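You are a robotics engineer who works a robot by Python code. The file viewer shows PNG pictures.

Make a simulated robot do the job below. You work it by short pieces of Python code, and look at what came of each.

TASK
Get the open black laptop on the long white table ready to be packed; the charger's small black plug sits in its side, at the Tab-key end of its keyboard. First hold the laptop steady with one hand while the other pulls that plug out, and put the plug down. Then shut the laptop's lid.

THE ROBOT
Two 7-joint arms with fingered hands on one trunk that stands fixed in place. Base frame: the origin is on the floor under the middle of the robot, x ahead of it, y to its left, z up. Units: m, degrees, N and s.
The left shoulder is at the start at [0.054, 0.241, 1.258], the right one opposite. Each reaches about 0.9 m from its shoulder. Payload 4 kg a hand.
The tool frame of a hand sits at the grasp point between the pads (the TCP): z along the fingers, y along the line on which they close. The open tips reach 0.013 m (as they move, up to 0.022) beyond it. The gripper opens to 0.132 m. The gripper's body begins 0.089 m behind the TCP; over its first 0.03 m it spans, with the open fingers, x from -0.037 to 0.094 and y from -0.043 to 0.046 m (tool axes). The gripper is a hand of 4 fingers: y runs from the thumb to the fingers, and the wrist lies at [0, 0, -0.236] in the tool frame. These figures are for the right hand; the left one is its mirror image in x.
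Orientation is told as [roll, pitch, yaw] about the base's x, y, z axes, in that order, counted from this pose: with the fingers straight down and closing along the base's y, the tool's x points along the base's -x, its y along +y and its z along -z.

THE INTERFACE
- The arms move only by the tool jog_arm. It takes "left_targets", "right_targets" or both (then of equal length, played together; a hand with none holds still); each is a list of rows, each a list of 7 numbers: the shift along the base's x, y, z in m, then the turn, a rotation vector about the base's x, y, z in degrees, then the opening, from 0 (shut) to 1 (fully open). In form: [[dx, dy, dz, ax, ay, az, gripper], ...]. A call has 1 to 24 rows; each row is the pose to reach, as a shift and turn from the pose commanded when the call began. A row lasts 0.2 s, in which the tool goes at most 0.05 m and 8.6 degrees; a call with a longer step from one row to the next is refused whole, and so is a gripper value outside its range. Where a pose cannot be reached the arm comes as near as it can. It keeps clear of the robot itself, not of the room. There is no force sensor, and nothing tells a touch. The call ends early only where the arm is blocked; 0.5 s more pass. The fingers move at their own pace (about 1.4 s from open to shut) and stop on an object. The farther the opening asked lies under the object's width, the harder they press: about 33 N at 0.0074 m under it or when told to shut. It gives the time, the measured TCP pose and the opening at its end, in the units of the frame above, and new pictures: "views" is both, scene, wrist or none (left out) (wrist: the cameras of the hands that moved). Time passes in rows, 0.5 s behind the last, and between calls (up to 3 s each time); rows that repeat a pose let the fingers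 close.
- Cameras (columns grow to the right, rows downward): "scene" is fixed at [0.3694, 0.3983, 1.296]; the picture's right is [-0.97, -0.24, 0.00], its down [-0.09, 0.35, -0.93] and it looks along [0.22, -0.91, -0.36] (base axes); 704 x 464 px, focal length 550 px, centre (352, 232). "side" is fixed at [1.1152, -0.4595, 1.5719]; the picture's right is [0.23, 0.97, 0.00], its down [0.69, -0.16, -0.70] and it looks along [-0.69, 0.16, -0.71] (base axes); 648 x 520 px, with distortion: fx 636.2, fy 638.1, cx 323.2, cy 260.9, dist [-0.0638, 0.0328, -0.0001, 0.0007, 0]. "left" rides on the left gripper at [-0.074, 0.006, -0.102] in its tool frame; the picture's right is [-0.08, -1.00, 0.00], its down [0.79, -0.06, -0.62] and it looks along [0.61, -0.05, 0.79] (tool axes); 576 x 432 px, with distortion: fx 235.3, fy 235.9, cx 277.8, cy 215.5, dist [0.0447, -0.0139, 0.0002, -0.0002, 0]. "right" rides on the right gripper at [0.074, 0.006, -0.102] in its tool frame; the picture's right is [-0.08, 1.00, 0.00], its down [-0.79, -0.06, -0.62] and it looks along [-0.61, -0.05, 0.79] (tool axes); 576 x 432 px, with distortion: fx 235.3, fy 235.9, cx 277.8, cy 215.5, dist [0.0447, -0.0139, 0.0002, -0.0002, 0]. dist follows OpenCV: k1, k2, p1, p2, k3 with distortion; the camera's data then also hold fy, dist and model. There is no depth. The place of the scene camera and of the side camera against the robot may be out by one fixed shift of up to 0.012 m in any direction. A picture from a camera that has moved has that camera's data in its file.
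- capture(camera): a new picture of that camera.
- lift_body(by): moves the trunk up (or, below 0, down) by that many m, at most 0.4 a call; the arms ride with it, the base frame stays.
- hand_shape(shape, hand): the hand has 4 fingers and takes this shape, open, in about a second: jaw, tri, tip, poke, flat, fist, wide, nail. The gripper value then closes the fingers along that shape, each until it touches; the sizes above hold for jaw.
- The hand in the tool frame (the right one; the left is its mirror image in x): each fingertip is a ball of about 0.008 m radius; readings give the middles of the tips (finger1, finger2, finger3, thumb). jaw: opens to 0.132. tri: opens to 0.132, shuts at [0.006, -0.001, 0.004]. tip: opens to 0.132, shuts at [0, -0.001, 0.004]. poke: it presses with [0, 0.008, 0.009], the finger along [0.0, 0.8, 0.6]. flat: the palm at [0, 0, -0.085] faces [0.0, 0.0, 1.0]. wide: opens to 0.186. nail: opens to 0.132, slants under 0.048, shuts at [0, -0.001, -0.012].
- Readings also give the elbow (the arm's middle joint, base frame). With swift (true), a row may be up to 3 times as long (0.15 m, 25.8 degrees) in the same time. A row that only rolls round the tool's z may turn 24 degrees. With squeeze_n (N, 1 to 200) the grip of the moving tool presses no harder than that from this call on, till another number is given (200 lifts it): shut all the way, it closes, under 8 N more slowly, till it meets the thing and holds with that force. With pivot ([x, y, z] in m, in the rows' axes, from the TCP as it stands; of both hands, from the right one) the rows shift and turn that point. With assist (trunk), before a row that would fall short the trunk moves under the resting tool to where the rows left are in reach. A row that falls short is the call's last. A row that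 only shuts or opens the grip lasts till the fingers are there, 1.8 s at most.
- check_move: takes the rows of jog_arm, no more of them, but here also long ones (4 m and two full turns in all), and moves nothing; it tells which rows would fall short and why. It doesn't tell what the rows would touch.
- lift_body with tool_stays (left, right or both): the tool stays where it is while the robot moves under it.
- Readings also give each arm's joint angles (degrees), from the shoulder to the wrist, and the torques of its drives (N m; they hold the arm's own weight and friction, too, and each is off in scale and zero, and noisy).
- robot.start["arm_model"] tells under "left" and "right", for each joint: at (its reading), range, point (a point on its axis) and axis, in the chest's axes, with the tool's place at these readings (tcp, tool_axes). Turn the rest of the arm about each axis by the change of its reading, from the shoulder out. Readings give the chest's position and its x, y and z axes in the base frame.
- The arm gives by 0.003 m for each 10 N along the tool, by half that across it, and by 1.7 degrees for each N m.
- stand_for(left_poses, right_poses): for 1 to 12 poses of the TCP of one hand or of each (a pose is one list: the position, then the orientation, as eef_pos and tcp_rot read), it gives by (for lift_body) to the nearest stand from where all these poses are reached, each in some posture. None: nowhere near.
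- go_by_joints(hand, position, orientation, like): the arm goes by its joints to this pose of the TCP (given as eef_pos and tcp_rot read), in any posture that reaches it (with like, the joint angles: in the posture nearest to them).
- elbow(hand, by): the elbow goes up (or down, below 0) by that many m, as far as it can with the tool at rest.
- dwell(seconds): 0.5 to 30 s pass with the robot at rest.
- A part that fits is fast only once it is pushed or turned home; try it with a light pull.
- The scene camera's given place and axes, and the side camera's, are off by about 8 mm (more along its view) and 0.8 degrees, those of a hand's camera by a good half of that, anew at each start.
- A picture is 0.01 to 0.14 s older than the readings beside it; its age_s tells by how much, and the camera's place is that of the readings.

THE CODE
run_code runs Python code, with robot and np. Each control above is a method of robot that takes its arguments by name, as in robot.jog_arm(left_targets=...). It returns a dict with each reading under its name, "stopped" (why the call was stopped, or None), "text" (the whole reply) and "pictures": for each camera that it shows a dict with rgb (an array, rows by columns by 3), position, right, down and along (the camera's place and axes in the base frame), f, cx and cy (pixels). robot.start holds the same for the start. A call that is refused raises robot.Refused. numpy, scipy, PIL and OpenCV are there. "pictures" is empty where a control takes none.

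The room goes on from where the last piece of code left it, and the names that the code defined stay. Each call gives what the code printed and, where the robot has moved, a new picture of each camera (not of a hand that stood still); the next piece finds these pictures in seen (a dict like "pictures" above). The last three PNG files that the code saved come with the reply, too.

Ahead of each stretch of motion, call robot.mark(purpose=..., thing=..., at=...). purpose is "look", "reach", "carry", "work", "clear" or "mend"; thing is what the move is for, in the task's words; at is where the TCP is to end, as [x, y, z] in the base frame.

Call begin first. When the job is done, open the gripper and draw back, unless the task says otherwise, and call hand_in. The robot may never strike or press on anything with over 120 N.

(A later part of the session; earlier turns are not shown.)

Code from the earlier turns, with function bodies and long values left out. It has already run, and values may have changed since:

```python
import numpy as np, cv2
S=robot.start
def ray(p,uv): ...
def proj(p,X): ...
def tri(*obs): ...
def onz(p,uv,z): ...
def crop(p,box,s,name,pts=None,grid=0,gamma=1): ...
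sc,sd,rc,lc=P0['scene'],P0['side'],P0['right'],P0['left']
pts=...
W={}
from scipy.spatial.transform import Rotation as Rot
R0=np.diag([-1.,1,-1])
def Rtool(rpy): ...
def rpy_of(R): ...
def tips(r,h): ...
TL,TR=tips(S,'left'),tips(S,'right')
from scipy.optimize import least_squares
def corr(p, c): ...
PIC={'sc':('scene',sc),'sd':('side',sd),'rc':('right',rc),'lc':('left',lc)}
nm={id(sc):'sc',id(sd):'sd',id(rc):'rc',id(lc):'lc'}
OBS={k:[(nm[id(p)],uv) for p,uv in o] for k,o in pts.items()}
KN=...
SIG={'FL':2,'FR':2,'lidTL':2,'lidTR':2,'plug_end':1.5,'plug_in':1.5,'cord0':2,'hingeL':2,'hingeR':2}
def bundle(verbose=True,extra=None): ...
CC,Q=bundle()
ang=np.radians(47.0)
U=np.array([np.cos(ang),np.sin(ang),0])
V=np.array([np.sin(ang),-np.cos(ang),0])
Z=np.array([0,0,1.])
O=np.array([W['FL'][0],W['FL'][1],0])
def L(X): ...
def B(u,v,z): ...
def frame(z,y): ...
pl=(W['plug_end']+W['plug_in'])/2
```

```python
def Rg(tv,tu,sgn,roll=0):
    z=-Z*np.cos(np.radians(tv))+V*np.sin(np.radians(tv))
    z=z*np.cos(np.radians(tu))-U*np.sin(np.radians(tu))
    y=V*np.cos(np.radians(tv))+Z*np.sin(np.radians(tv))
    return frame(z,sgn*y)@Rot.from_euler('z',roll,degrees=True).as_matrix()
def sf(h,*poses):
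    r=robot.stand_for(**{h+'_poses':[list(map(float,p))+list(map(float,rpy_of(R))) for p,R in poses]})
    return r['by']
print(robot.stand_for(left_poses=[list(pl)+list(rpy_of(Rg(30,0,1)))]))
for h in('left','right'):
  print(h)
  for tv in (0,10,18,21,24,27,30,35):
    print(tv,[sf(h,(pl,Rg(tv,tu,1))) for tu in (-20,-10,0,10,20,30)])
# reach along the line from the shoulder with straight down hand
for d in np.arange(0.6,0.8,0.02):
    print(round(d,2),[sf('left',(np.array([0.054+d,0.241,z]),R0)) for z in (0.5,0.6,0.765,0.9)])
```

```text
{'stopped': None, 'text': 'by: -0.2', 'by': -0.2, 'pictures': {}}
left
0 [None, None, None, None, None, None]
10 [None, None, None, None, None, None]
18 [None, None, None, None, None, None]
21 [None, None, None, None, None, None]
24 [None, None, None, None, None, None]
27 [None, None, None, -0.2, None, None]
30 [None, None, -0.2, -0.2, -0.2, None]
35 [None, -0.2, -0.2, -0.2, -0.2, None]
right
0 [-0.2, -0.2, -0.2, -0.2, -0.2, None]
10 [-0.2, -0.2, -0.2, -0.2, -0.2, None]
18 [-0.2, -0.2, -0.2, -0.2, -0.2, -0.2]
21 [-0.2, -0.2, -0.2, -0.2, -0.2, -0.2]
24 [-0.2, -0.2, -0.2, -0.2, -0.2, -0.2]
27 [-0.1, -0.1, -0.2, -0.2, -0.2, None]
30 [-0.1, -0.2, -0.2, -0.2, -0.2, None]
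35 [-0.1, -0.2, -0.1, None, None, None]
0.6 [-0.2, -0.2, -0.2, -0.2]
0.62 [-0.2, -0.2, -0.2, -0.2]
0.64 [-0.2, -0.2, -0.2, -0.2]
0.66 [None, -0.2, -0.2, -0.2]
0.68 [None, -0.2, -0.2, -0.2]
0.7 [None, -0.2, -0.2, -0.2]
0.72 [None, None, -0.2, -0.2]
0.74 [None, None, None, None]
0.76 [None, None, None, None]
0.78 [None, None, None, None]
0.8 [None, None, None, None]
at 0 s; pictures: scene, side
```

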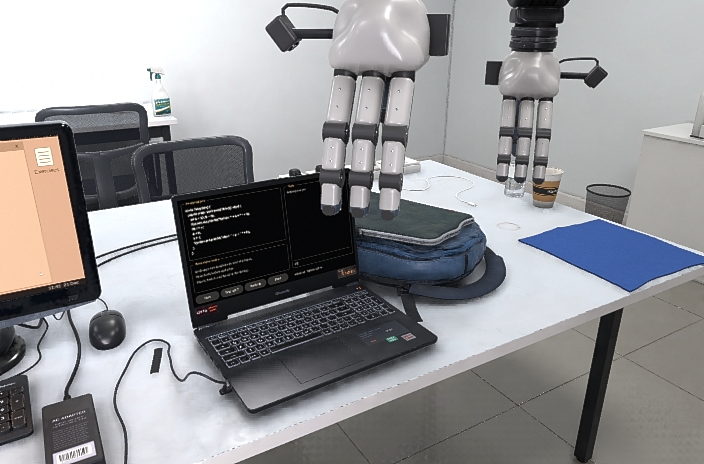

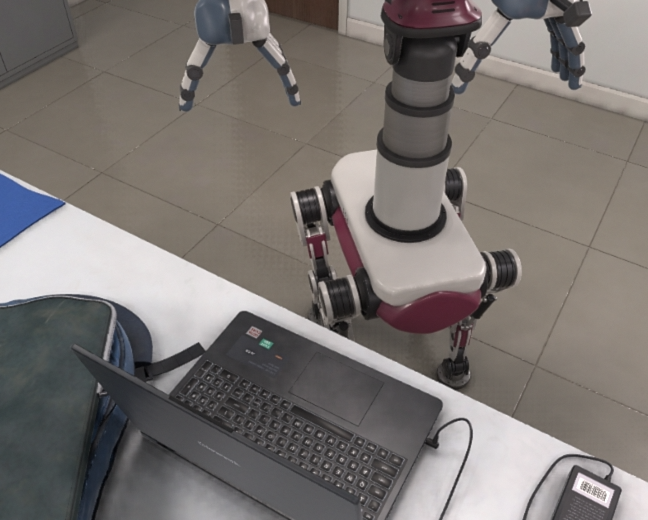

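```python
import time
AM=S['arm_model']
def fk(h,q,full=False):
    m=AM[h];R=np.eye(3);t=np.zeros(3);P=[]
    for i in range(7):
        p=np.array(m['point'][i]);a=np.array(m['axis'][i]);a=a/np.linalg.norm(a)
        P.append(R@p+t)
        Ri=Rot.from_rotvec(a*np.radians(q[i]-m['at'][i])).as_matrix()
        t=t+R@(p-Ri@p);R=R@Ri
    T=np.array(m['tool_axes']).T
    out=(R@np.array(m['tcp'])+t,R@T)
    return out+(np.array(P),) if full else out
def chest(r): return np.array(r['chest position']),np.array(r['chest axes']).T
cp,cR=chest(S)
for h in('left','right'):
    p,R,P=fk(h,AM[h]['at'],True);print(cp+cR@p,cp+cR.T@p,S[h+'_eef_pos'],np.linalg.norm(P[3]-P[1]),np.linalg.norm(P[5]-P[3]))
t0=time.time()
def bis(dirv,lim):
    lo,hi=0.5,0.9;c=np.array([0.1,0.241,1.1])
    for _ in range(8):
        m=(lo+hi)/2;w=c+m*dirv
        R=frame(dirv,[0,1,0.01]) 
        b=sf('left',(w+R[:,2]*0.236,R))
        if b is not None: lo=m;bb=b
        else: hi=m
    return c+lo*dirv,bb
res=[]
for el in (-60,-45,-30,-15,0,15,30,50):
    d=np.array([np.cos(np.radians(el)),0,np.sin(np.radians(el))]);res.append(bis(d,0));print(el,res[-1],time.time()-t0)
```

```text
[ 0.456916   -0.0553      1.16404863] [ 0.45979912 -0.0553      1.17796895] [0.4572, -0.0544, 1.1639] 0.3445677146802933 0.3182229092947269
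[ 0.32053078 -0.3937      1.10537528] [ 0.32541142 -0.3937      1.11485448] [0.3193, -0.3923, 1.1043] 0.3445159067445217 0.31826394706281136
-60 (array([0.45234375, 0.241     , 0.48972272]), -0.2) 0.8484752178192139
-45 (array([0.60160387, 0.241     , 0.59839613]), -0.2) 1.6810572147369385
-30 (array([0.71433677, 0.241     , 0.7453125 ]), -0.2) 2.520836591720581
-15 (array([0.77765734, 0.241     , 0.91842226]), -0.2) 3.3632705211639404
0 (array([0.7890625, 0.241    , 1.1      ]), -0.2) 4.231350421905518
15 (array([0.75049067, 0.241     , 1.27429845]), -0.2) 5.0965306758880615
30 (array([0.66562284, 0.241     , 1.4265625 ]), -0.2) 6.038721561431885
50 (array([0.55396875, 0.241     , 1.64101889]), 0.0) 6.901795387268066
at 0 s; pictures: scene, side
```

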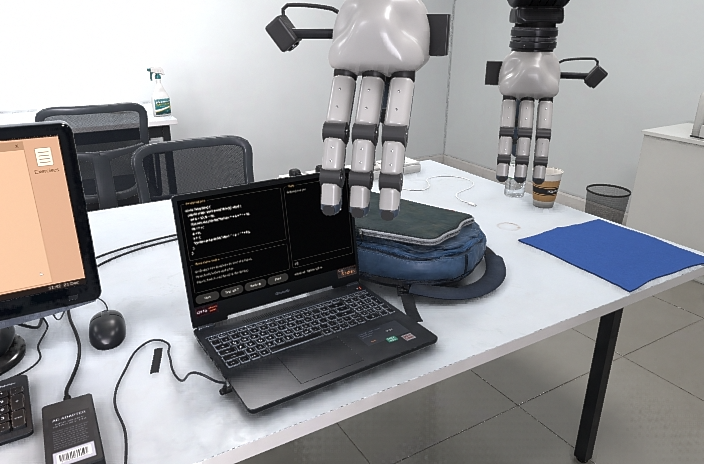

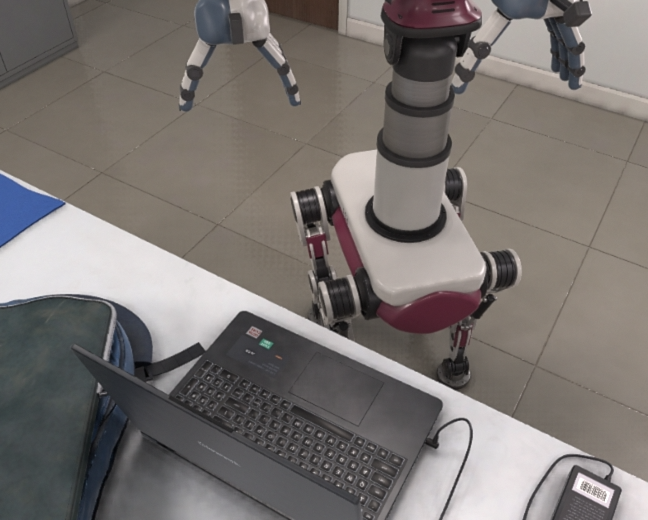

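```python
A=np.array([r[0] for r in res[:7]])[:,[0,2]]
s=least_squares(lambda x:np.linalg.norm(A-x[:2],axis=1)-x[2],[0.1,1.05,0.66]);print(s.x,s.fun)
print(np.linalg.norm(res[7][0]-np.array([0.054,0.241,1.258])))
def ik(h,p,R,cp,cR,q0,w=0.002,qref=None):
    rg=np.array(AM[h]['range']);qref=np.array(q0 if qref is None else qref,float)
    def f(q):
        a,b=fk(h,q);return np.r_[(cp+cR@a-p)*1000,Rot.from_matrix(cR@b@R.T).as_rotvec()*300,w*(q-qref)]
    s=least_squares(f,np.clip(q0,rg[:,0]+1,rg[:,1]-1),bounds=(rg[:,0],rg[:,1]))
    return s.x,np.linalg.norm(s.fun[:6])
def path(p0,R0_,p1,R1,n):
    rv=Rot.from_matrix(R1@R0_.T).as_rotvec()
    return [(p0+(p1-p0)*k/n,Rot.from_rotvec(rv*k/n).as_matrix()@R0_) for k in range(1,n+1)]
def rows_of(p0,Ra,poses,g):
    out=[]
    for i,(p,R) in enumerate(poses):
        gi=g[i] if np.ndim(g) else g
        out.append([*map(float,p-p0),*map(float,Rot.from_matrix(R@Ra.T).as_rotvec(degrees=True)),float(gi)])
    return out
pL0,RL0=np.array(S['left_eef_pos']),Rtool(S['left_tcp_rot'])
pR0,RR0=np.array(S['right_eef_pos']),Rtool(S['right_tcp_rot'])
for sgn in(1,-1):
    ps=path(pL0,RL0,np.array([0.60,-0.12,1.16]),Rg(20,5,sgn),18)
    print(robot.check_move(left_targets=rows_of(pL0,RL0,ps,0.5))['text'])
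    q=np.array(AM['left']['at'])
    for p,R in ps: q,e=ik('left',p,R,cp,cR,q,0.02)
    print(q.round(),e)
    ps=path(pR0,RR0,B(-0.28,0.04,1.13),Rg(10,0,sgn),18)
    print(robot.check_move(right_targets=rows_of(pR0,RR0,ps,0.5))['text'])
    q=np.array(AM['right']['at'])
    for p,R in ps: q,e=ik('right',p,R,cp,cR,q,0.02)
    print(q.round(),e)
```

```text
[0.16128566 1.04887108 0.63028536] [ 8.09614455e-05 -3.58528394e-04  5.97626498e-04 -2.60807192e-04
 -4.29880785e-04  5.71235392e-04 -2.00605826e-04]
0.6298191953618951
every row is in reach
left fingertips at the last pose, as now bent (base frame): [[0.636, -0.186, 1.182], [0.652, -0.169, 1.18], [0.668, -0.153, 1.178], [0.549, -0.073, 1.13]]
[ 108.    1.   85.   64.  105.   72. -161.] 0.0020919766381744323
every row is in reach
right fingertips at the last pose, as now bent (base frame): [[0.569, -0.44, 1.138], [0.553, -0.457, 1.138], [0.538, -0.473, 1.138], [0.446, -0.356, 1.113]]
[ 135.  -23.  -51.  106. -124.   57.  161.] 0.0017384274887686656
every row is in reach
left fingertips at the last pose, as now bent (base frame): [[0.566, -0.058, 1.128], [0.55, -0.074, 1.129], [0.534, -0.091, 1.131], [0.653, -0.17, 1.182]]
[119.  -2.  65.  64. 127.  61.  13.] 0.00023345215521818695
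every row is in reach
right fingertips at the last pose, as now bent (base frame): [[0.431, -0.374, 1.113], [0.447, -0.357, 1.113], [0.463, -0.34, 1.113], [0.554, -0.457, 1.14]]
[ 146.  -12.  -35.  106. -145.   45.   -4.] 0.0002437535710824099
at 0 s; pictures: scene, side
```

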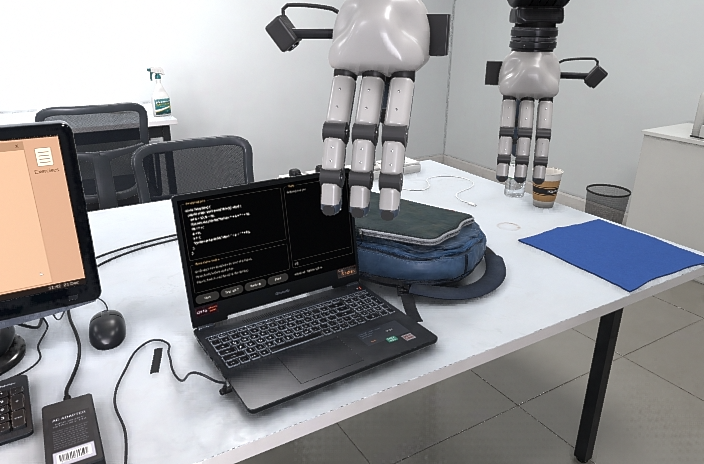

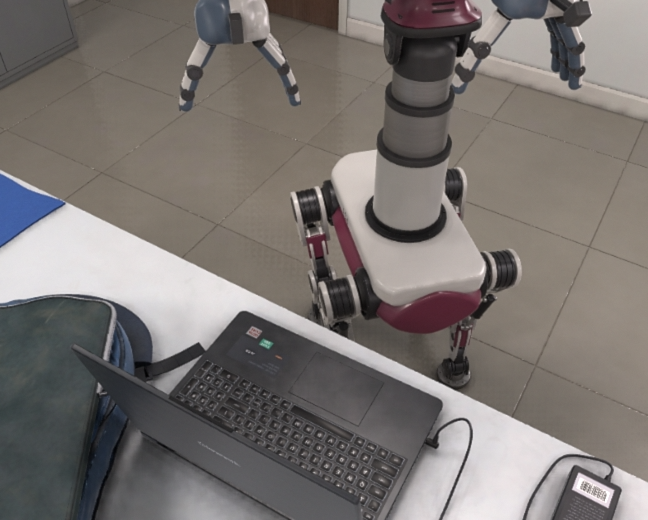

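```python
robot.mark(purpose='reach',thing="the charger's plug",at=[0.717,-0.21,0.765])
r=robot.hand_shape(shape='tip',hand='left');print(r['text'])
Qs,Qd,Qr=Q['sc'],Q['sd'],Q['rc']
# cord by epipolar matching
cs=np.array([(226,382.5),(218,381.7),(212,379),(205,375),(198,372.5),(192,372),(188,374.5),(185,378.5),(181,380.5),(176,377),(172,369),(169.5,358),(168.5,346)])
from scipy.interpolate import interp1d
csd=interp1d(np.arange(len(cs)),cs.T)(np.linspace(0,len(cs)-1,200)).T
for uv in [(437.3,432),(441,427),(448,422),(455,419),(462,418),(468,422),(471,430),(471,440),(468,455),(461,472),(453,490)]:
    best=min(((np.linalg.norm(np.array(e)),i,X) for i,c in enumerate(csd) for X,e in [tri((Qd,uv),(Qs,tuple(c)))]),key=lambda t:t[0])
    print(uv,np.round(csd[best[1]],1),round(best[0],1),np.round(L(best[2]),4),np.round(proj(Qr,best[2]),1))
print('tape',[ (np.round(L(X),4),e) for X,e in (tri((Qs,(158,348)),(Qr,(321.5,285.5))),tri((Qs,(154,372)),(Qr,(343,278.7))))])
print('table edge',[np.round(L(onz(Qd,uv,0.75)),3) for uv in [(263,295),(400,365),(489,406),(640,477)]])
```

```text
t: 0.9
left_eef_pos: [0.4572, -0.0544, 1.1639]
left_tcp_rot: [0.0, 0.0, 0.0]
left_gripper_width: 0.1317
left_shape: tip
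left_fingertips: [[-0.024, 0.0994, -0.009], [0.0002, 0.0743, 0.0039], [0.0228, 0.0989, -0.0092], [-0.0003, -0.076, 0.0032]]
left_joint angles: [125.7, 4.4, 70.9, 87.4, 126.2, 78.3, -16.7]
left_joint torques: [17.96, 3.28, 2.88, -2.76, -0.1, 0.23, -0.13]
left_elbow: [0.3442, 0.2384, 1.4462]
right_eef_pos: [0.3194, -0.3923, 1.1043]
right_tcp_rot: [0.0, 0.0, 0.1]
right_gripper_width: 0.1321
right_shape: jaw
right_fingertips: [[0.0232, 0.0734, 0.0054], [-0.0007, 0.0736, 0.0048], [-0.0227, 0.0744, 0.0047], [-0.0005, -0.0751, 0.0044]]
right_joint angles: [152.8, -16.5, -45.9, 133.4, -135.0, 46.5, 16.4]
right_joint torques: [10.57, -1.1, -3.16, -4.5, -0.03, -0.06, 0.05]
right_elbow: [0.2322, -0.1643, 1.5447]
trunk travel left (down, up): [-0.269, 0.082]
chest position: [0.0341, -0.0006, 1.2589]
chest axes: [[0.9999, 0.0, -0.0164], [0.0, 1.0, 0.0], [0.0164, 0.0, 0.9999]]
(437.3, 432) [225.  382.4] 0.2 [0.0149 0.0597 0.7843] [[363.6 251.3]]
(441, 427) [225.  382.4] 0.1 [0.017  0.0531 0.7894] [[366.8 251.7]]
(448, 422) [222.1 382.1] 0.0 [0.0233 0.0459 0.7971] [[371.7 253.6]]
(455, 419) [218.3 381.7] 0.0 [0.0305 0.041  0.8038] [[376.  255.8]]
(462, 418) [212.1 379. ] 0.0 [0.0391 0.0404 0.8123] [[379.5 259.8]]
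(468, 422) [203.6 374.5] 0.2 [0.0487 0.0469 0.8198] [[380.8 265.1]]
(471, 430) [195.9 372.3] 0.1 [0.0565 0.0568 0.8205] [[379.5 268.7]]
(471, 440) [190.5 372.9] 0.0 [0.0615 0.0674 0.8151] [[376.6 269.8]]
(468, 455) [186.1 377. ] 0.0 [0.0651 0.0813 0.8007] [[371.2 268.7]]
(461, 472) [183.6 379.2] 0.1 [0.065  0.0999 0.7852] [[363.8 267.5]]
(453, 490) [180.9 380.4] 0.0 [0.0645 0.1205 0.7698] [[356.3 266.8]]
tape [(array([0.0658, 0.2565, 0.7544]), [array([-0.3, -0.5]), array([ 0. , -0.4])]), (array([0.0903, 0.1891, 0.7556]), [array([-0.6, -0.9]), array([ 0. , -0.6])])]
table edge [array([-0.351, -0.058,  0.75 ]), array([-0.084, -0.041,  0.75 ]), array([ 0.063, -0.039,  0.75 ]), array([ 0.284, -0.032,  0.75 ])]
at 1 s; pictures: scene, side
```

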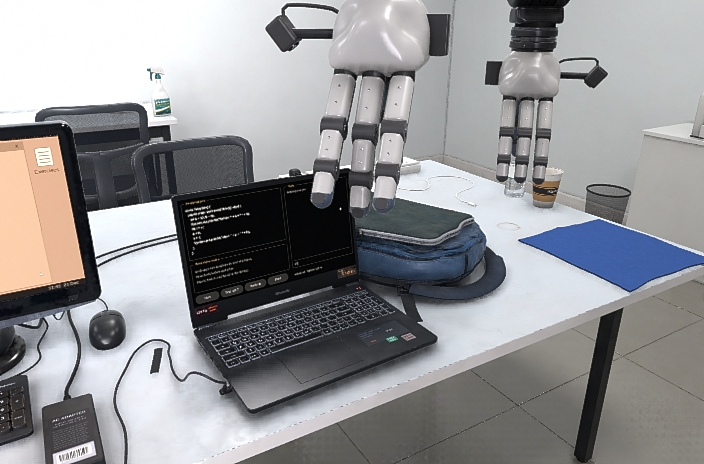

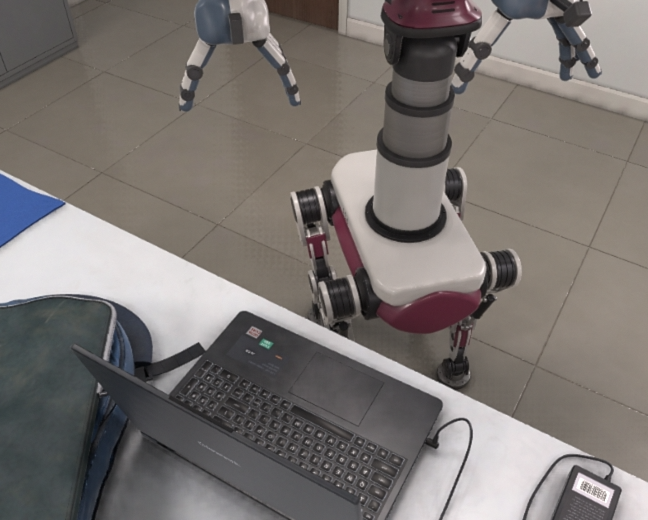

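```python
def chest_at(phi):
    Rc=Rot.from_euler('y',phi,degrees=True).as_matrix()
    return np.array([0.038,0,0.8215])+Rc@np.array([0,0,0.26]),Rc
for phi in (36,46):
  c2,R2=chest_at(phi);print(phi,c2)
  for tv,tu in ((12,0),(18,0),(18,8),(18,-8),(24,0),(24,8)):
    R=Rg(tv,tu,1)
    for q0 in ([140,0,85,40,105,72,-161],[140,0,85,40,105,72,165],[120,0,30,40,150,72,-161],[140,0,85,40,-75,-72,15],[110,0,0,40,0,-72,15]):
        q,e=ik('left',pl-0.004*R[:,2],R,c2,R2,np.array(q0,float),0.01)
        print(tv,tu,q.round(),round(e,1),(c2+R2@fk('left',q,True)[2][3]).round(2))
```

```text
36 [0.19082417 0.         1.03184442]
12 0 [ 130.  -20.   76.   46.   99.   71. -157.] 0.0 [0.52 0.09 1.04]
12 0 [150. -23.  34.  54. 164.  47. 172.] 63.1 [0.5  0.09 1.12]
12 0 [ 138.  -23.   60.   46.  119.   63. -160.] 0.0 [0.51 0.08 1.07]
12 0 [130. -20.  76.  46. -81. -71.  23.] 0.0 [0.52 0.09 1.04]
12 0 [138. -23.  60.  46. -61. -63.  20.] 0.0 [0.51 0.08 1.07]
18 0 [ 132.  -15.   75.   58.   95.   64. -150.] 0.0 [0.53 0.12 1.04]
18 0 [151. -23.  34.  58. 164.  40. 172.] 57.5 [0.5  0.09 1.13]
18 0 [ 147.  -23.   47.   58.  132.   47. -158.] 0.0 [0.5  0.09 1.11]
18 0 [132. -15.  75.  58. -85. -63.  30.] 0.0 [0.53 0.12 1.05]
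18 0 [147. -23.  47.  58. -48. -47.  22.] 0.0 [0.5  0.09 1.11]
18 8 [ 129.  -12.   79.   56.   99.   62. -157.] 0.0 [0.54 0.14 1.03]
18 8 [147. -23.  36.  52. 164.  45. 172.] 30.1 [0.5  0.09 1.11]
18 8 [ 145.  -19.   49.   56.  140.   46. -168.] 0.0 [0.51 0.11 1.1 ]
18 8 [129. -12.  79.  56. -81. -62.  23.] 0.0 [0.54 0.14 1.03]
18 8 [149. -23.  40.  56. -26. -43.   5.] 0.0 [0.5  0.09 1.12]
18 -8 [ 134.  -19.   72.   57.   91.   66. -143.] 0.0 [0.52 0.1  1.05]
18 -8 [155. -23.  32.  63. 164.  36. 172.] 87.6 [0.49 0.09 1.15]
18 -8 [ 143.  -23.   56.   57.  110.   56. -145.] 0.0 [0.5  0.08 1.09]
18 -8 [134. -19.  72.  57. -89. -66.  37.] 0.0 [0.52 0.1  1.05]
18 -8 [143. -23.  56.  57. -70. -56.  35.] 0.0 [0.5  0.08 1.09]
24 0 [ 132.  -11.   75.   67.   87.   58. -142.] 0.0 [0.54 0.15 1.05]
24 0 [153. -23.  33.  63. 164.  32. 172.] 55.2 [0.49 0.09 1.14]
24 0 [ 153.  -23.   42.   67.  133.   34. -154.] 0.0 [0.49 0.09 1.14]
24 0 [132. -11.  75.  67. -93. -58.  38.] 0.0 [0.54 0.15 1.05]
24 0 [153. -23.  42.  67. -47. -34.  26.] 0.0 [0.49 0.09 1.14]
24 8 [ 129.   -7.   78.   66.   93.   55. -151.] 0.0 [0.54 0.17 1.03]
24 8 [150. -20.  37.  62. 164.  33. 172.] 28.2 [0.5  0.1  1.13]
24 8 [ 148.  -17.   48.   66.  135.   35. -164.] 0.0 [0.51 0.12 1.12]
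24 8 [129.  -7.  78.  66. -87. -55.  29.] 0.0 [0.54 0.17 1.03]
24 8 [154. -23.  36.  66. -19. -30.   2.] 0.0 [0.49 0.09 1.14]
46 [0.22502835 0.         1.00211118]
12 0 [ 144.  -16.   79.   57.   98.   73. -149.] 0.0 [0.56 0.12 1.03]
12 0 [165. -23.  37.  58. 164.  49. 172.] 70.0 [0.52 0.09 1.12]
12 0 [ 160.  -23.   53.   57.  132.   57. -157.] 0.0 [0.53 0.08 1.1 ]
12 0 [144. -16.  79.  58. -82. -73.  31.] 0.0 [0.56 0.12 1.03]
12 0 [160. -23.  53.  58. -48. -57.  23.] 0.0 [0.53 0.08 1.1 ]
18 0 [ 145.  -12.   79.   67.   92.   67. -143.] 0.0 [0.57 0.14 1.03]
18 0 [167. -23.  36.  63. 164.  42. 172.] 68.2 [0.52 0.09 1.12]
18 0 [ 165.  -22.   49.   67.  133.   45. -153.] 0.0 [0.52 0.09 1.12]
18 0 [145. -12.  79.  67. -88. -67.  37.] 0.0 [0.57 0.14 1.03]
18 0 [167. -23.  47.  67. -42. -44.  24.] 0.0 [0.51 0.09 1.13]
18 8 [ 142.   -9.   82.   67.   96.   65. -149.] 0.0 [0.57 0.16 1.02]
18 8 [164. -20.  40.  62. 164.  43. 172.] 45.2 [0.53 0.1  1.11]
18 8 [ 161.  -16.   53.   67.  136.   45. -161.] 0.0 [0.54 0.12 1.11]
18 8 [142.  -9.  82.  67. -83. -65.  31.] 0.0 [0.57 0.16 1.02]
18 8 [168. -23.  40.  67. -20. -39.   6.] 0.0 [0.51 0.09 1.13]
18 -8 [ 147.  -16.   76.   66.   89.   70. -137.] 0.0 [0.56 0.12 1.04]
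18 -8 [170. -23.  35.  67. 164.  39. 172.] 94.6 [0.51 0.09 1.14]
18 -8 [ 163.  -23.   55.   66.  117.   53. -142.] 0.0 [0.52 0.08 1.11]
18 -8 [147. -16.  76.  67. -91. -70.  43.] 0.0 [0.56 0.12 1.04]
18 -8 [163. -23.  55.  67. -63. -53.  38.] 0.0 [0.52 0.08 1.11]
24 0 [ 144.   -8.   79.   75.   84.   63. -136.] 0.0 [0.57 0.16 1.03]
24 0 [169. -21.  37.  71. 164.  30. 172.] 68.1 [0.51 0.1  1.14]
24 0 [ 169.  -21.   47.   75.  129.   34. -147.] 0.0 [0.51 0.1  1.14]
24 0 [144.  -8.  79.  75. -96. -63.  44.] 0.0 [0.57 0.16 1.03]
24 0 [170. -22.  46.  75. -48. -33.  32.] 0.0 [0.51 0.09 1.14]
24 8 [ 142.   -5.   82.   75.   90.   59. -143.] 0.0 [0.58 0.18 1.02]
24 8 [167. -18.  40.  72. 164.  31. 172.] 42.2 [0.53 0.12 1.13]
24 8 [ 164.  -15.   51.   75.  132.   34. -156.] 0.0 [0.54 0.13 1.12]
24 8 [141.  -5.  82.  75. -91. -59.  37.] 0.0 [0.58 0.18 1.02]
24 8 [170. -20.  42.  75. -27. -29.  11.] 0.0 [0.51 0.1  1.15]
at 1 s; pictures: none, as the robot has not moved
```

```python
for phi in (36,46):
  c2,R2=chest_at(phi);print(phi)
  for p,R in ((B(-0.28,0.055,0.85),Rg(0,0,-1)),(B(-0.28,0.055,0.78),Rg(0,0,-1)),(B(-0.22,0.26,1.04),Rg(15,0,-1)),(B(-0.22,0.26,1.0),Rg(15,0,-1)),(B(-0.2,0.0,0.79),Rg(10,0,-1))):
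    for q0 in ([150,0,-45,120,-135,46,0],[130,30,-80,120,-90,80,0]):
        q,e=ik('right',p,R,c2,R2,np.array(q0,float),0.01)
        print(L(p).round(2),q.round(),round(e,1),(c2+R2@fk('right',q,True)[2][3]).round(2))
print('monitor',L(tri((Qs,(68,122)),(Qr,(325,334)))[0]),tri((Qs,(68,122)),(Qr,(325,334))))
print('adapter',[L(onz(Qd,uv,0.78)).round(3) for uv in [(575,466),(621,489),(555,518)]])
print('mouse',L(onz(Qs,(106,330),0.77)))
print('backpack',[L(tri((Qs,a),(Qd,b))[0]).round(3) for a,b in [((437,243),(108,302))]])
RLg=Rg(18,4,1)
pL1=B(0.012,-0.04,0.95);pR1=B(-0.28,0.04,0.88);RR1=Rg(0,0,-1)
psL=path(pL0,RL0,pL1,RLg,17);psR=path(pR0,RR0,pR1,RR1,17)
print(pL1,pR1)
print(robot.check_move(left_targets=rows_of(pL0,RL0,psL,0.3),right_targets=rows_of(pR0,RR0,psR,0.3))['text'])
```

```text
36
[-0.28  0.06  0.85] [ 170.  -21.  -58.  126. -120.   59.  -41.] 0.0 [ 0.45 -0.14  1.24]
[-0.28  0.06  0.85] [ 167.  -23.  -61.  126. -117.   62.  -43.] 0.0 [ 0.46 -0.13  1.22]
[-0.28  0.06  0.78] [ 170.  -11.  -45.  127. -116.   42.  -43.] 0.0 [ 0.47 -0.19  1.24]
[-0.28  0.06  0.78] [ 154.  -23.  -61.  127. -102.   62.  -52.] 0.0 [ 0.5  -0.13  1.16]
[-0.22  0.26  1.04] [ 170.   -9.  -66.   75. -132.   75.  -14.] 0.0 [ 0.46 -0.22  1.25]
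[-0.22  0.26  1.04] [ 151.  -12.  -96.   75. -105.   93.  -24.] 0.0 [ 0.52 -0.2   1.17]
[-0.22  0.26  1.  ] [ 170.   -9.  -61.   80. -133.   68.  -15.] 0.0 [ 0.46 -0.22  1.25]
[-0.22  0.26  1.  ] [ 148.  -13.  -94.   80. -103.   89.  -26.] 0.0 [ 0.52 -0.19  1.15]
[-0.2   0.    0.79] [170. -23. -36. 135. -92.  39. -52.] 46.8 [ 0.46 -0.12  1.23]
[-0.2   0.    0.79] [170. -23. -36. 135. -92.  39. -52.] 46.8 [ 0.46 -0.12  1.23]
46
[-0.28  0.06  0.85] [ 170.  -23.  -76.  127. -116.   75.  -53.] 20.9 [ 0.51 -0.13  1.16]
[-0.28  0.06  0.85] [ 127.  -23. -118.  130. -100.  114.  -64.] 0.0 [ 0.56 -0.13  0.95]
[-0.28  0.06  0.78] [ 170.  -23.  -63.  132. -107.   62.  -55.] 0.7 [ 0.52 -0.13  1.16]
[-0.28  0.06  0.78] [ 170.  -23.  -63.  132. -107.   62.  -55.] 0.7 [ 0.52 -0.13  1.16]
[-0.22  0.26  1.04] [ 170.  -13.  -90.   78. -115.   90.  -25.] 0.0 [ 0.52 -0.19  1.18]
[-0.22  0.26  1.04] [ 162.  -12. -102.   78. -106.   98.  -28.] 0.0 [ 0.54 -0.2   1.14]
[-0.22  0.26  1.  ] [ 170.  -14.  -84.   84. -116.   83.  -27.] 0.0 [ 0.52 -0.19  1.18]
[-0.22  0.26  1.  ] [ 159.  -14. -100.   84. -103.   94.  -31.] 0.0 [ 0.55 -0.19  1.12]
[-0.2   0.    0.79] [170. -23. -58. 141. -88.  62. -70.] 91.0 [ 0.52 -0.13  1.16]
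[-0.2   0.    0.79] [170. -23. -58. 141. -88.  62. -70.] 91.0 [ 0.52 -0.13  1.16]
monitor [0.08561306 0.271649   1.03310708] (array([ 0.91678067, -0.29588529,  1.03310708]), [array([51.5, 73.4]), array([16.6, 63.9])])
adapter [array([0.197, 0.015, 0.78 ]), array([0.258, 0.018, 0.78 ]), array([0.192, 0.098, 0.78 ])]
mouse [0.1334184  0.33809845 0.77      ]
backpack [array([-0.477,  0.151,  0.868])]
[ 0.63865104 -0.13717837  0.95      ] [ 0.49801581 -0.40529352  0.88      ]
every row is in reach
left fingertips at the last pose, as now bent (base frame): [[0.69, -0.216, 0.99], [0.691, -0.187, 0.968], [0.722, -0.183, 0.987], [0.586, -0.089, 0.923]]
right fingertips at the last pose, as now bent (base frame): [[0.43, -0.372, 0.875], [0.445, -0.356, 0.875], [0.461, -0.339, 0.875], [0.554, -0.457, 0.876]]
at 1 s; pictures: scene, side
```

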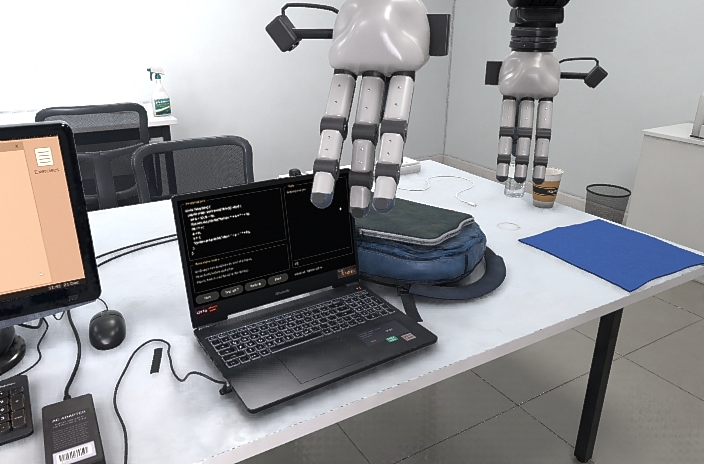

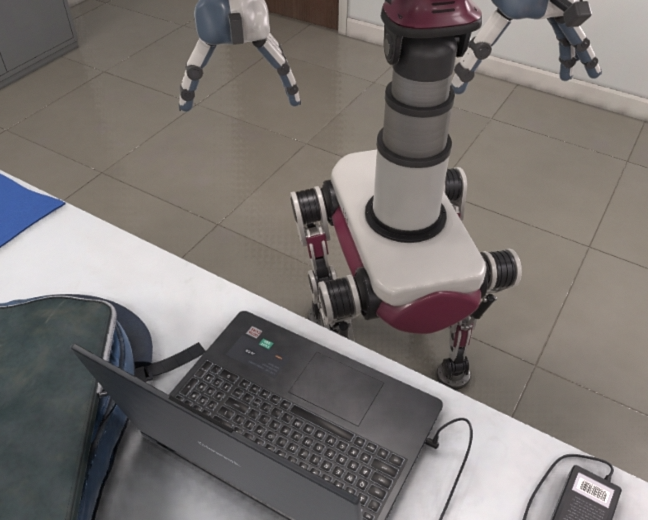

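```python
for j4 in (2,10,20,30,40,50,60):
    q=np.array(AM['left']['at']);q[3]=j4;P=fk('left',q,True)[2];print(j4,round(np.linalg.norm(P[5]-P[1]),3),end='; ')
print()
def ikm(h,p,R,cp,cR,q0):
    rg=np.array(AM[h]['range'])
    def f(q):
        a,b=fk(h,q);m=np.minimum(q-rg[:,0],rg[:,1]-q)
        return np.r_[(cp+cR@a-p)*1000,Rot.from_matrix(cR@b@R.T).as_rotvec()*300,0.05*np.maximum(0,25-m)]
    s=least_squares(f,np.clip(q0,rg[:,0]+1,rg[:,1]-1),bounds=(rg[:,0],rg[:,1]))
    return s.x,np.linalg.norm(s.fun[:6]),np.minimum(s.x-rg[:,0],rg[:,1]-s.x).min()
for phi in (32,40):
  c2,R2=chest_at(phi);print(phi)
  for u,v,tv,tu in ((-0.28,0.055,0,0),(-0.28,0.065,-10,0),(-0.25,0.065,-10,0),(-0.25,0.065,0,10),(-0.25,0.065,-10,10),(-0.31,0.065,0,0),(-0.28,0.065,0,-15)):
    for z in (0.78,0.84):
        q,e,m=ikm('right',B(u,v,z),Rg(tv,tu,-1),c2,R2,np.array([160,-15,-55,120,-115,56,-40.]))
        print(u,v,z,tv,tu,q.round(),round(e,1),round(m))
```

```text
2 0.661; 10 0.663; 20 0.661; 30 0.653; 40 0.641; 50 0.624; 60 0.602; 
32
-0.28 0.055 0.78 0 0 [ 160.  -15.  -48.  125. -110.   48.  -45.] 0.0 8
-0.28 0.055 0.84 0 0 [ 158.  -23.  -61.  124. -113.   62.  -44.] 0.0 0
-0.28 0.065 0.78 -10 0 [ 155.  -11.  -51.  114. -121.   59.  -36.] 0.0 12
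-0.28 0.065 0.84 -10 0 [ 155.  -17.  -62.  114. -121.   72.  -37.] 0.0 6
-0.25 0.065 0.78 -10 0 [ 158.  -11.  -46.  112. -124.   57.  -29.] 0.0 12
-0.25 0.065 0.84 -10 0 [ 158.  -18.  -57.  112. -123.   70.  -31.] 0.0 5
-0.25 0.065 0.78 0 10 [ 165.  -13.  -34.  118. -139.   37.  -11.] 0.0 5
-0.25 0.065 0.84 0 10 [ 168.  -21.  -43.  117. -136.   49.  -16.] 0.0 2
-0.25 0.065 0.78 -10 10 [ 160.  -12.  -39.  109. -140.   52.  -13.] 0.0 10
-0.25 0.065 0.84 -10 10 [ 162.  -18.  -47.  109. -138.   62.  -16.] 0.0 5
-0.31 0.065 0.78 0 0 [ 155.  -13.  -55.  124. -107.   52.  -51.] 0.0 10
-0.31 0.065 0.84 0 0 [ 154.  -20.  -67.  123. -111.   66.  -50.] 0.0 3
-0.28 0.065 0.78 0 -15 [152. -10. -58. 124. -96.  67. -63.] 0.0 13
-0.28 0.065 0.84 0 -15 [ 151.  -16.  -70.  124. -100.   79.  -59.] 0.0 7
40
-0.28 0.055 0.78 0 0 [ 160.  -23.  -62.  130. -104.   62.  -53.] 0.0 0
-0.28 0.055 0.84 0 0 [ 170.  -23.  -63.  128. -116.   63.  -46.] 3.8 0
-0.28 0.065 0.78 -10 0 [ 153.  -19.  -67.  119. -111.   74.  -47.] 0.0 4
-0.28 0.065 0.84 -10 0 [ 149.  -23.  -82.  118. -113.   88.  -49.] 0.0 0
-0.25 0.065 0.78 -10 0 [ 156.  -21.  -63.  118. -113.   72.  -41.] 0.0 2
-0.25 0.065 0.84 -10 0 [ 162.  -23.  -67.  117. -120.   77.  -38.] 0.0 0
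-0.25 0.065 0.78 0 10 [ 170.  -23.  -46.  123. -124.   47.  -27.] 0.4 0
-0.25 0.065 0.84 0 10 [ 170.  -23.  -55.  118. -129.   59.  -28.] 26.4 0
-0.25 0.065 0.78 -10 10 [ 161.  -22.  -54.  115. -126.   62.  -28.] 0.0 1
-0.25 0.065 0.84 -10 10 [ 169.  -23.  -55.  114. -134.   67.  -24.] 0.0 0
-0.31 0.065 0.78 0 0 [ 152.  -21.  -71.  129. -100.   69.  -59.] 0.0 2
-0.31 0.065 0.84 0 0 [ 156.  -23.  -79.  127. -109.   75.  -56.] 0.0 0
-0.28 0.065 0.78 0 -15 [150. -16. -73. 129. -93.  83. -67.] 0.0 7
-0.28 0.065 0.84 0 -15 [150. -19. -84. 128. -99.  93. -64.] 0.0 4
at 1 s; pictures: none, as the robot has not moved
```

```python
qR0=np.array(AM['right']['at'])
for sgn in (1,-1):
  for q0 in ([90,30,40,100,-60,-50,0],[80,50,60,100,-60,-60,0],[80,50,60,100,120,60,0],[80,50,60,100,-60,-60,150]):
    q,e=ik('right',B(-0.28,0.045,0.87),Rg(0,0,sgn),cp,cR,np.array(q0,float),0.01)
    print(sgn,q.round(),round(e,1),(cp+cR@fk('right',q,True)[2][3]).round(2))
q1,e=ik('right',B(-0.28,0.045,0.87),Rg(0,0,1),cp,cR,np.array([80,50,60,100,-60,-60,0.]),0.01)
for s_ in np.linspace(0,1,11):
    q=qR0+(q1-qR0)*s_;a,b,P=fk('right',q,True)
    print(round(s_,1),L(cp+cR@a).round(3),(cR@b)[:,2].round(2),(cp+cR@P[3]).round(2))
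for phi in (36,46):
  c2,R2=chest_at(phi);print(phi)
  for p,R in ((B(-0.28,0.055,0.87),Rg(0,0,1)),(B(-0.28,0.055,0.78),Rg(0,0,1)),(B(-0.2,0.26,1.04),Rg(15,0,1)),(B(-0.2,0.26,1.0),Rg(15,0,1)),(B(-0.2,0.0,0.79),Rg(0,0,1))):
        q,e,m=ikm('right',p,R,c2,R2,q1+[30,0,0,0,0,0,0])
        print(L(p).round(2),q.round(),round(e,1),round(m),(c2+R2@fk('right',q,True)[2][3]).round(2))
```

```text
1 [119.  34.   7.  92. -46. -31.  57.] 0.0 [ 0.32 -0.43  1.37]
1 [ 96.  60.  56.  92. -88. -61.  74.] 0.0 [ 0.25 -0.53  1.26]
1 [  95.   60.   58.   92.   91.   61. -106.] 0.0 [ 0.25 -0.53  1.26]
1 [ 95.  60.  57.  92. -89. -61.  74.] 0.0 [ 0.25 -0.53  1.26]
-1 [ 107.   55.   39.   92.  -80.  -53. -107.] 0.0 [ 0.27 -0.51  1.29]
-1 [  95.   60.   58.   92.  -89.  -61. -106.] 0.0 [ 0.25 -0.53  1.26]
-1 [96. 60. 56. 92. 92. 61. 74.] 0.0 [ 0.25 -0.53  1.26]
-1 [115.   5. -23.  92.  40. -29. 172.] 0.0 [ 0.38 -0.29  1.37]
0.0 [-0.393 -0.098  1.105] [-0. -0. -1.] [ 0.23 -0.16  1.54]
0.1 [-0.355 -0.072  1.048] [ 0.02  0.01 -1.  ] [ 0.26 -0.21  1.53]
0.2 [-0.312 -0.058  0.993] [ 0.07  0.04 -1.  ] [ 0.29 -0.25  1.51]
0.3 [-0.266 -0.053  0.946] [ 0.13  0.07 -0.99] [ 0.32 -0.29  1.48]
0.4 [-0.224 -0.05   0.911] [ 0.19  0.09 -0.98] [ 0.33 -0.33  1.45]
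0.5 [-0.191 -0.044  0.887] [ 0.24  0.1  -0.96] [ 0.34 -0.37  1.41]
0.6 [-0.173 -0.031  0.873] [ 0.27  0.08 -0.96] [ 0.34 -0.4   1.38]
0.7 [-0.172 -0.013  0.866] [ 0.26  0.04 -0.96] [ 0.33 -0.44  1.34]
0.8 [-0.191  0.008  0.863] [ 0.21  0.   -0.98] [ 0.31 -0.47  1.31]
0.9 [-0.228  0.029  0.864] [ 0.12 -0.02 -0.99] [ 0.28 -0.5   1.28]
1.0 [-0.28   0.045  0.87 ] [-0.  0. -1.] [ 0.25 -0.53  1.26]
36
[-0.28  0.06  0.87] [ 146.   88.   86.  125.  -80. -102.   81.] 0.0 13 [ 0.25 -0.58  1.03]
[-0.28  0.06  0.78] [145.  90.  70. 127. -90. -89.  81.] 0.0 17 [ 0.24 -0.58  1.02]
[-0.2   0.26  1.04] [ 156.   57.   88.   73.  -94. -108.   56.] 0.0 7 [ 0.39 -0.51  1.12]
[-0.2   0.26  1.  ] [ 153.   60.   86.   79.  -94. -104.   58.] 0.0 11 [ 0.38 -0.52  1.11]
[-0.2   0.    0.79] [145.  75.  70. 132. -87. -86.  99.] 0.0 12 [ 0.32 -0.56  1.05]
46
[-0.28  0.06  0.87] [ 127.   91.  122.  128.  -75. -108.   83.] 0.0 7 [ 0.26 -0.58  1.  ]
[-0.28  0.06  0.78] [108.  96. 122. 132. -85. -92.  81.] 0.0 12 [ 0.24 -0.59  1.01]
[-0.2   0.26  1.04] [ 167.   59.   93.   77.  -95. -115.   57.] 0.0 0 [ 0.41 -0.52  1.09]
[-0.2   0.26  1.  ] [ 157.   62.  102.   82.  -98. -114.   59.] 0.0 1 [ 0.41 -0.53  1.06]
[-0.2   0.    0.79] [146.  79.  88. 137. -83. -94. 101.] 0.0 7 [ 0.33 -0.57  1.  ]
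at 1 s; pictures: none, as the robot has not moved
```

```python
pR1=B(-0.285,0.055,0.86);RR1=Rg(0,0,1)
robot.mark(purpose='reach',thing='the laptop (palm rest, to hold it steady)',at=[float(x) for x in B(-0.285,0.055,0.78)])
r=robot.go_by_joints(hand='right',position=[float(x) for x in pR1],orientation=[float(x) for x in rpy_of(RR1)],like=[96,60,56,92,-88,-61,74])
print(r['text']);print(pR1,rpy_of(RR1))
```

```text
t: 4.0
left_eef_pos: [0.4569, -0.0543, 1.1639]
left_tcp_rot: [0.0, 0.0, 0.0]
left_gripper_width: 0.1317
left_shape: tip
left_fingertips: [[-0.0231, 0.103, -0.0122], [0.0002, 0.0743, 0.0039], [0.0232, 0.1031, -0.0123], [0.0004, -0.0756, 0.004]]
left_joint angles: [125.5, 4.4, 70.9, 87.5, 126.0, 78.3, -16.7]
left_joint torques: [18.21, 2.61, 2.32, -2.98, -0.14, 0.2, -0.17]
left_elbow: [0.3442, 0.2384, 1.4462]
right_eef_pos: [0.5049, -0.4187, 0.8605]
right_tcp_rot: [-0.3, 0.0, -133.1]
right_gripper_width: 0.1321
right_shape: jaw
right_fingertips: [[0.0232, 0.0734, 0.0054], [-0.0007, 0.0736, 0.0048], [-0.0227, 0.0744, 0.0047], [-0.0005, -0.0751, 0.0044]]
right_joint angles: [98.6, 58.1, 50.2, 89.4, -84.5, -57.0, 71.3]
right_joint torques: [15.41, -1.91, 6.45, -1.85, -0.07, 0.01, -0.02]
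right_elbow: [0.2584, -0.5207, 1.2667]
trunk travel left (down, up): [-0.269, 0.082]
chest position: [0.0354, 0.0005, 1.2604]
chest axes: [[0.9999, -0.0001, -0.0153], [0.0001, 1.0, -0.0001], [0.0153, 0.0001, 0.9999]]
[ 0.50557613 -0.41918026  0.86      ] [   0.    0. -133.]
at 4 s; pictures: scene, right, side
```

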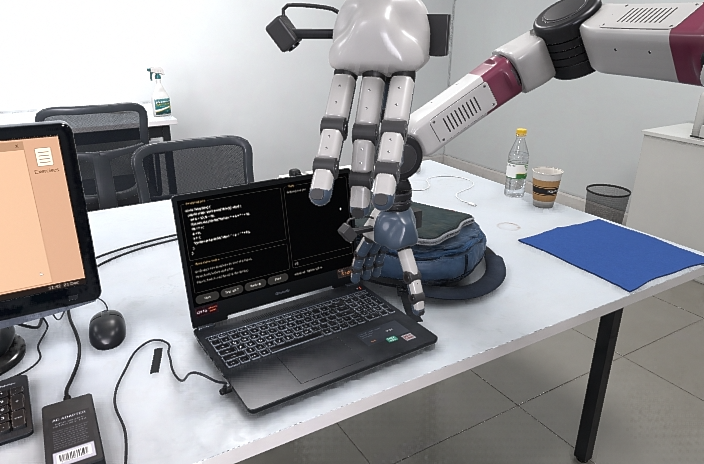

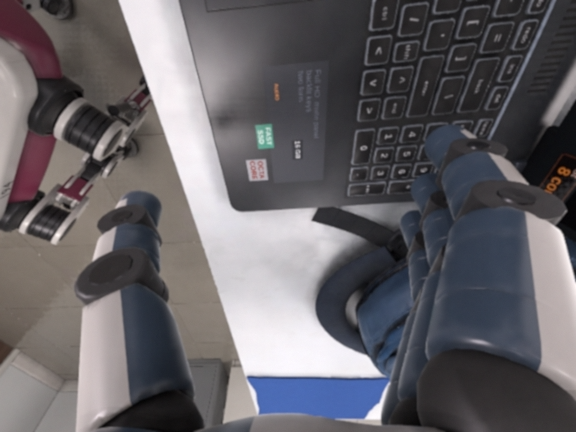

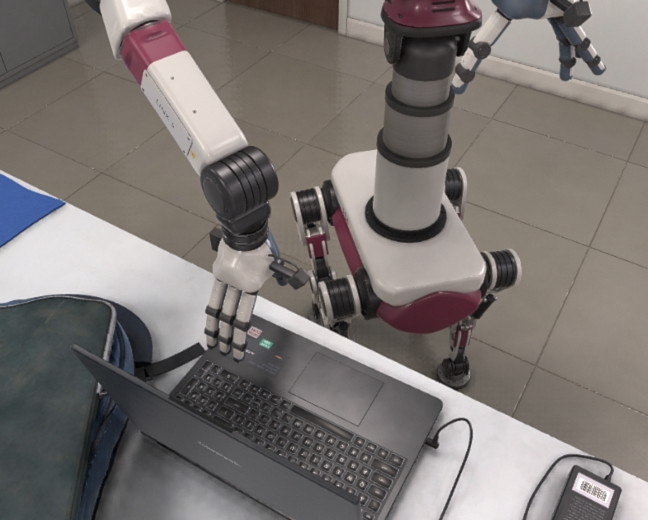

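```python
CMD={'left':(pL0.copy(),Rtool([0,0,0.05])),'right':(pR1.copy(),RR1.copy())}
G={'left':1.0,'right':1.0}
def smooth(n):
    t=np.arange(1,n+1)/n
    return 0.5*t+0.5*(3*t*t-2*t**3)
def line(h,p1,R1,n):
    p0,Ra=CMD[h];rv=Rot.from_matrix(R1@Ra.T).as_rotvec()
    return [(p0+(p1-p0)*s,Rot.from_rotvec(rv*s).as_matrix()@Ra) for s in smooth(n)]
def go(left=None,right=None,gl=None,gr=None,check=False,**kw):
    a={}
    for h,ps,g in(('left',left,gl),('right',right,gr)):
        if ps is not None: a[h+'_targets']=rows_of(*CMD[h],ps,G[h] if g is None else g)
    if check:
        t=robot.check_move(**a)['text'];print(t);return t
    r=robot.jog_arm(**a,**kw)
    for h,ps in(('left',left),('right',right)):
        if ps is not None:
            CMD[h]=(ps[-1][0].copy(),ps[-1][1].copy());G[h]=a[h+'_targets'][-1][6]
    print(r['text'])
    for h in('left','right'):
        print(h,'cmd',L(CMD[h][0]).round(4),'meas',L(r[h+'_eef_pos']).round(4),'rot err',Rot.from_matrix(Rtool(r[h+'_tcp_rot'])@CMD[h][1].T).as_rotvec(degrees=True).round(1))
    return r
RLg=Rg(15,3,1)
pL1=B(0.012,-0.045,0.94)
n=20
psL=line('left',pL1,RLg,n);psR=line('right',B(-0.285,0.055,0.82),RR1,n)
t=go(psL,psR,np.linspace(1,0.22,n),np.linspace(1,0.25,n),check=True)
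if t.startswith('every row'):
    robot.mark(purpose='reach',thing="the charger's plug",at=[0.717,-0.21,0.765])
    r=go(psL,psR,np.linspace(1,0.22,n),np.linspace(1,0.25,n))
```

```text
every row is in reach
left fingertips at the last pose, as now bent (base frame): [[0.69, -0.216, 0.979], [0.688, -0.184, 0.954], [0.722, -0.183, 0.976], [0.582, -0.085, 0.916]]
right fingertips at the last pose, as now bent (base frame): [[0.575, -0.453, 0.815], [0.56, -0.47, 0.815], [0.544, -0.486, 0.815], [0.451, -0.368, 0.816]]
t: 8.4
left_eef_pos: [0.6333, -0.1355, 0.9392]
left_tcp_rot: [14.8, -3.0, -133.8]
left_gripper_width: 0.0272
left_shape: tip
left_fingertips: [[-0.023, 0.0998, -0.0095], [0.0, 0.0151, 0.0031], [0.0232, 0.1002, -0.0103], [-0.0006, -0.0221, 0.0035]]
left_joint angles: [87.7, -11.9, 74.4, 40.4, 100.3, 62.8, -171.9]
left_joint torques: [22.23, -0.22, 1.35, 0.27, -0.11, -0.26, -0.11]
left_elbow: [0.3818, 0.1406, 1.2296]
right_eef_pos: [0.5042, -0.419, 0.8204]
right_tcp_rot: [-0.1, -0.1, -132.9]
right_gripper_width: 0.0338
right_shape: jaw
right_fingertips: [[0.0227, 0.0228, 0.0041], [0.0001, 0.0233, 0.0048], [-0.0232, 0.0236, 0.0051], [0.0004, -0.0249, 0.0028]]
right_joint angles: [93.7, 55.6, 49.9, 85.9, -84.7, -52.5, 70.8]
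right_joint torques: [15.43, -0.3, 6.12, -1.44, 0.02, 0.06, 0.01]
right_elbow: [0.2685, -0.5101, 1.2442]
left joints allow a turn about the tool's z of: [0.0, -290.0]
right joints allow a turn about the tool's z of: [100.0, -240.0]
trunk travel left (down, up): [-0.269, 0.082]
chest position: [0.0347, 0.001, 1.2572]
chest axes: [[0.9999, 0.0, -0.0169], [0.0, 1.0, 0.0001], [0.0169, -0.0001, 0.9999]]
left cmd [ 0.012 -0.045  0.94 ] meas [ 0.0096 -0.0451  0.9392] rot err [ 0.1  0.2 -0. ]
right cmd [-0.285  0.055  0.82 ] meas [-0.2858  0.0539  0.8204] rot err [-0.   0.1  0.1]
at 8 s; pictures: scene, right, left, side
```

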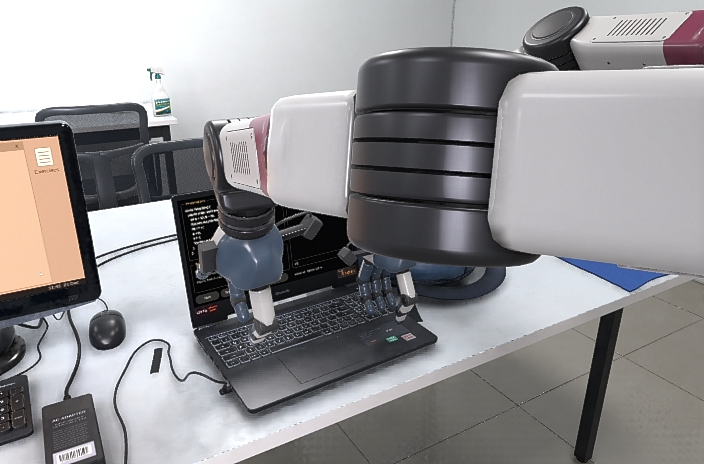

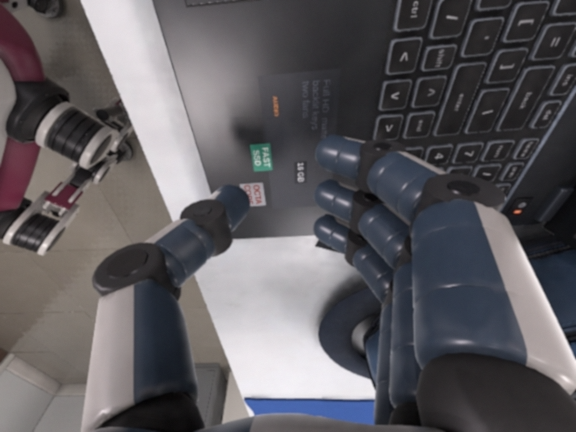

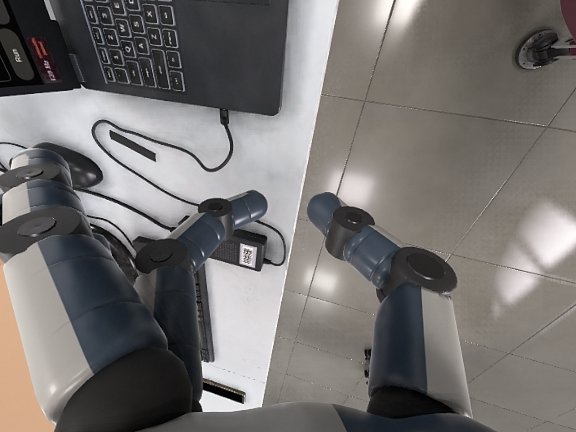

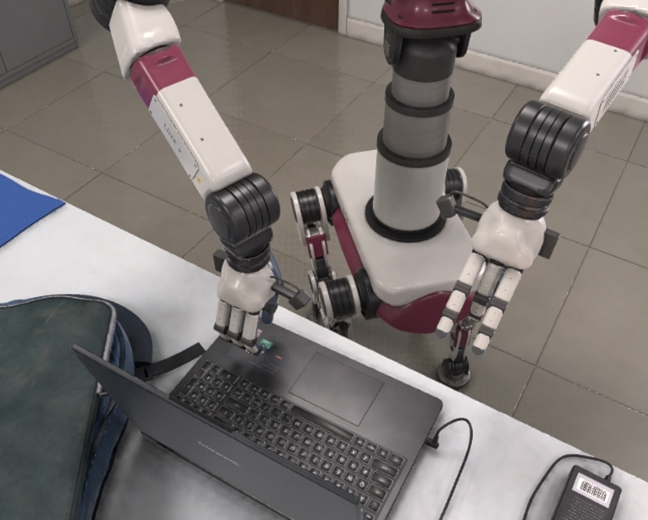

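```python
P1=dict(seen);r1=r
for phi in (25,36,46):
    c2,R2=chest_at(phi)
    q,e,m=ikm('left',*CMD['left'],c2,R2,np.array([130,-10,80,60,100,70,-150.]));print(phi,q.round(),round(e,1),round(m))
robot.mark(purpose='reach',thing="the charger's plug",at=[0.717,-0.21,0.765])
r=robot.lift_body(by=-0.24,tool_stays='both');print(r['text'])
```

```text
25 [ 130.    1.   90.   77.   99.   79. -146.] 0.0 24
36 [ 141.    2.   97.   85.   97.   85. -139.] 0.0 25
46 [ 149.    1.  106.   88.   94.   94. -134.] 0.0 21
t: 12.6
left_eef_pos: [0.6336, -0.133, 0.9429]
left_tcp_rot: [15.2, -2.7, -133.7]
left_gripper_width: 0.029
left_shape: tip
left_fingertips: [[-0.023, 0.1024, -0.012], [0.0002, 0.022, 0.0053], [0.0226, 0.1019, -0.0126], [0.0006, -0.0235, 0.0035]]
left_joint angles: [144.4, 1.7, 91.7, 80.3, 103.1, 81.7, -143.3]
left_joint torques: [17.34, 2.01, 2.92, -1.6, -0.25, -0.16, -0.23]
left_elbow: [0.5143, 0.2196, 1.1279]
right_eef_pos: [0.5052, -0.4186, 0.8222]
right_tcp_rot: [0.1, 0.1, -133.0]
right_gripper_width: 0.0342
right_shape: jaw
right_fingertips: [[0.023, 0.0248, 0.0046], [-0.0007, 0.0242, 0.0053], [-0.0227, 0.024, 0.0047], [-0.0001, -0.0261, 0.0028]]
right_joint angles: [146.9, 87.5, 75.8, 124.0, -84.2, -96.6, 79.6]
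right_joint torques: [7.72, -5.86, 6.74, -1.51, -0.13, 0.03, -0.03]
right_elbow: [0.2344, -0.5855, 1.0169]
trunk travel left (down, up): [-0.029, 0.322]
chest position: [0.1745, -0.0008, 1.017]
chest axes: [[0.8316, -0.0001, -0.5554], [0.0, 1.0, -0.0001], [0.5554, 0.0001, 0.8316]]
at 13 s; pictures: scene, side
```

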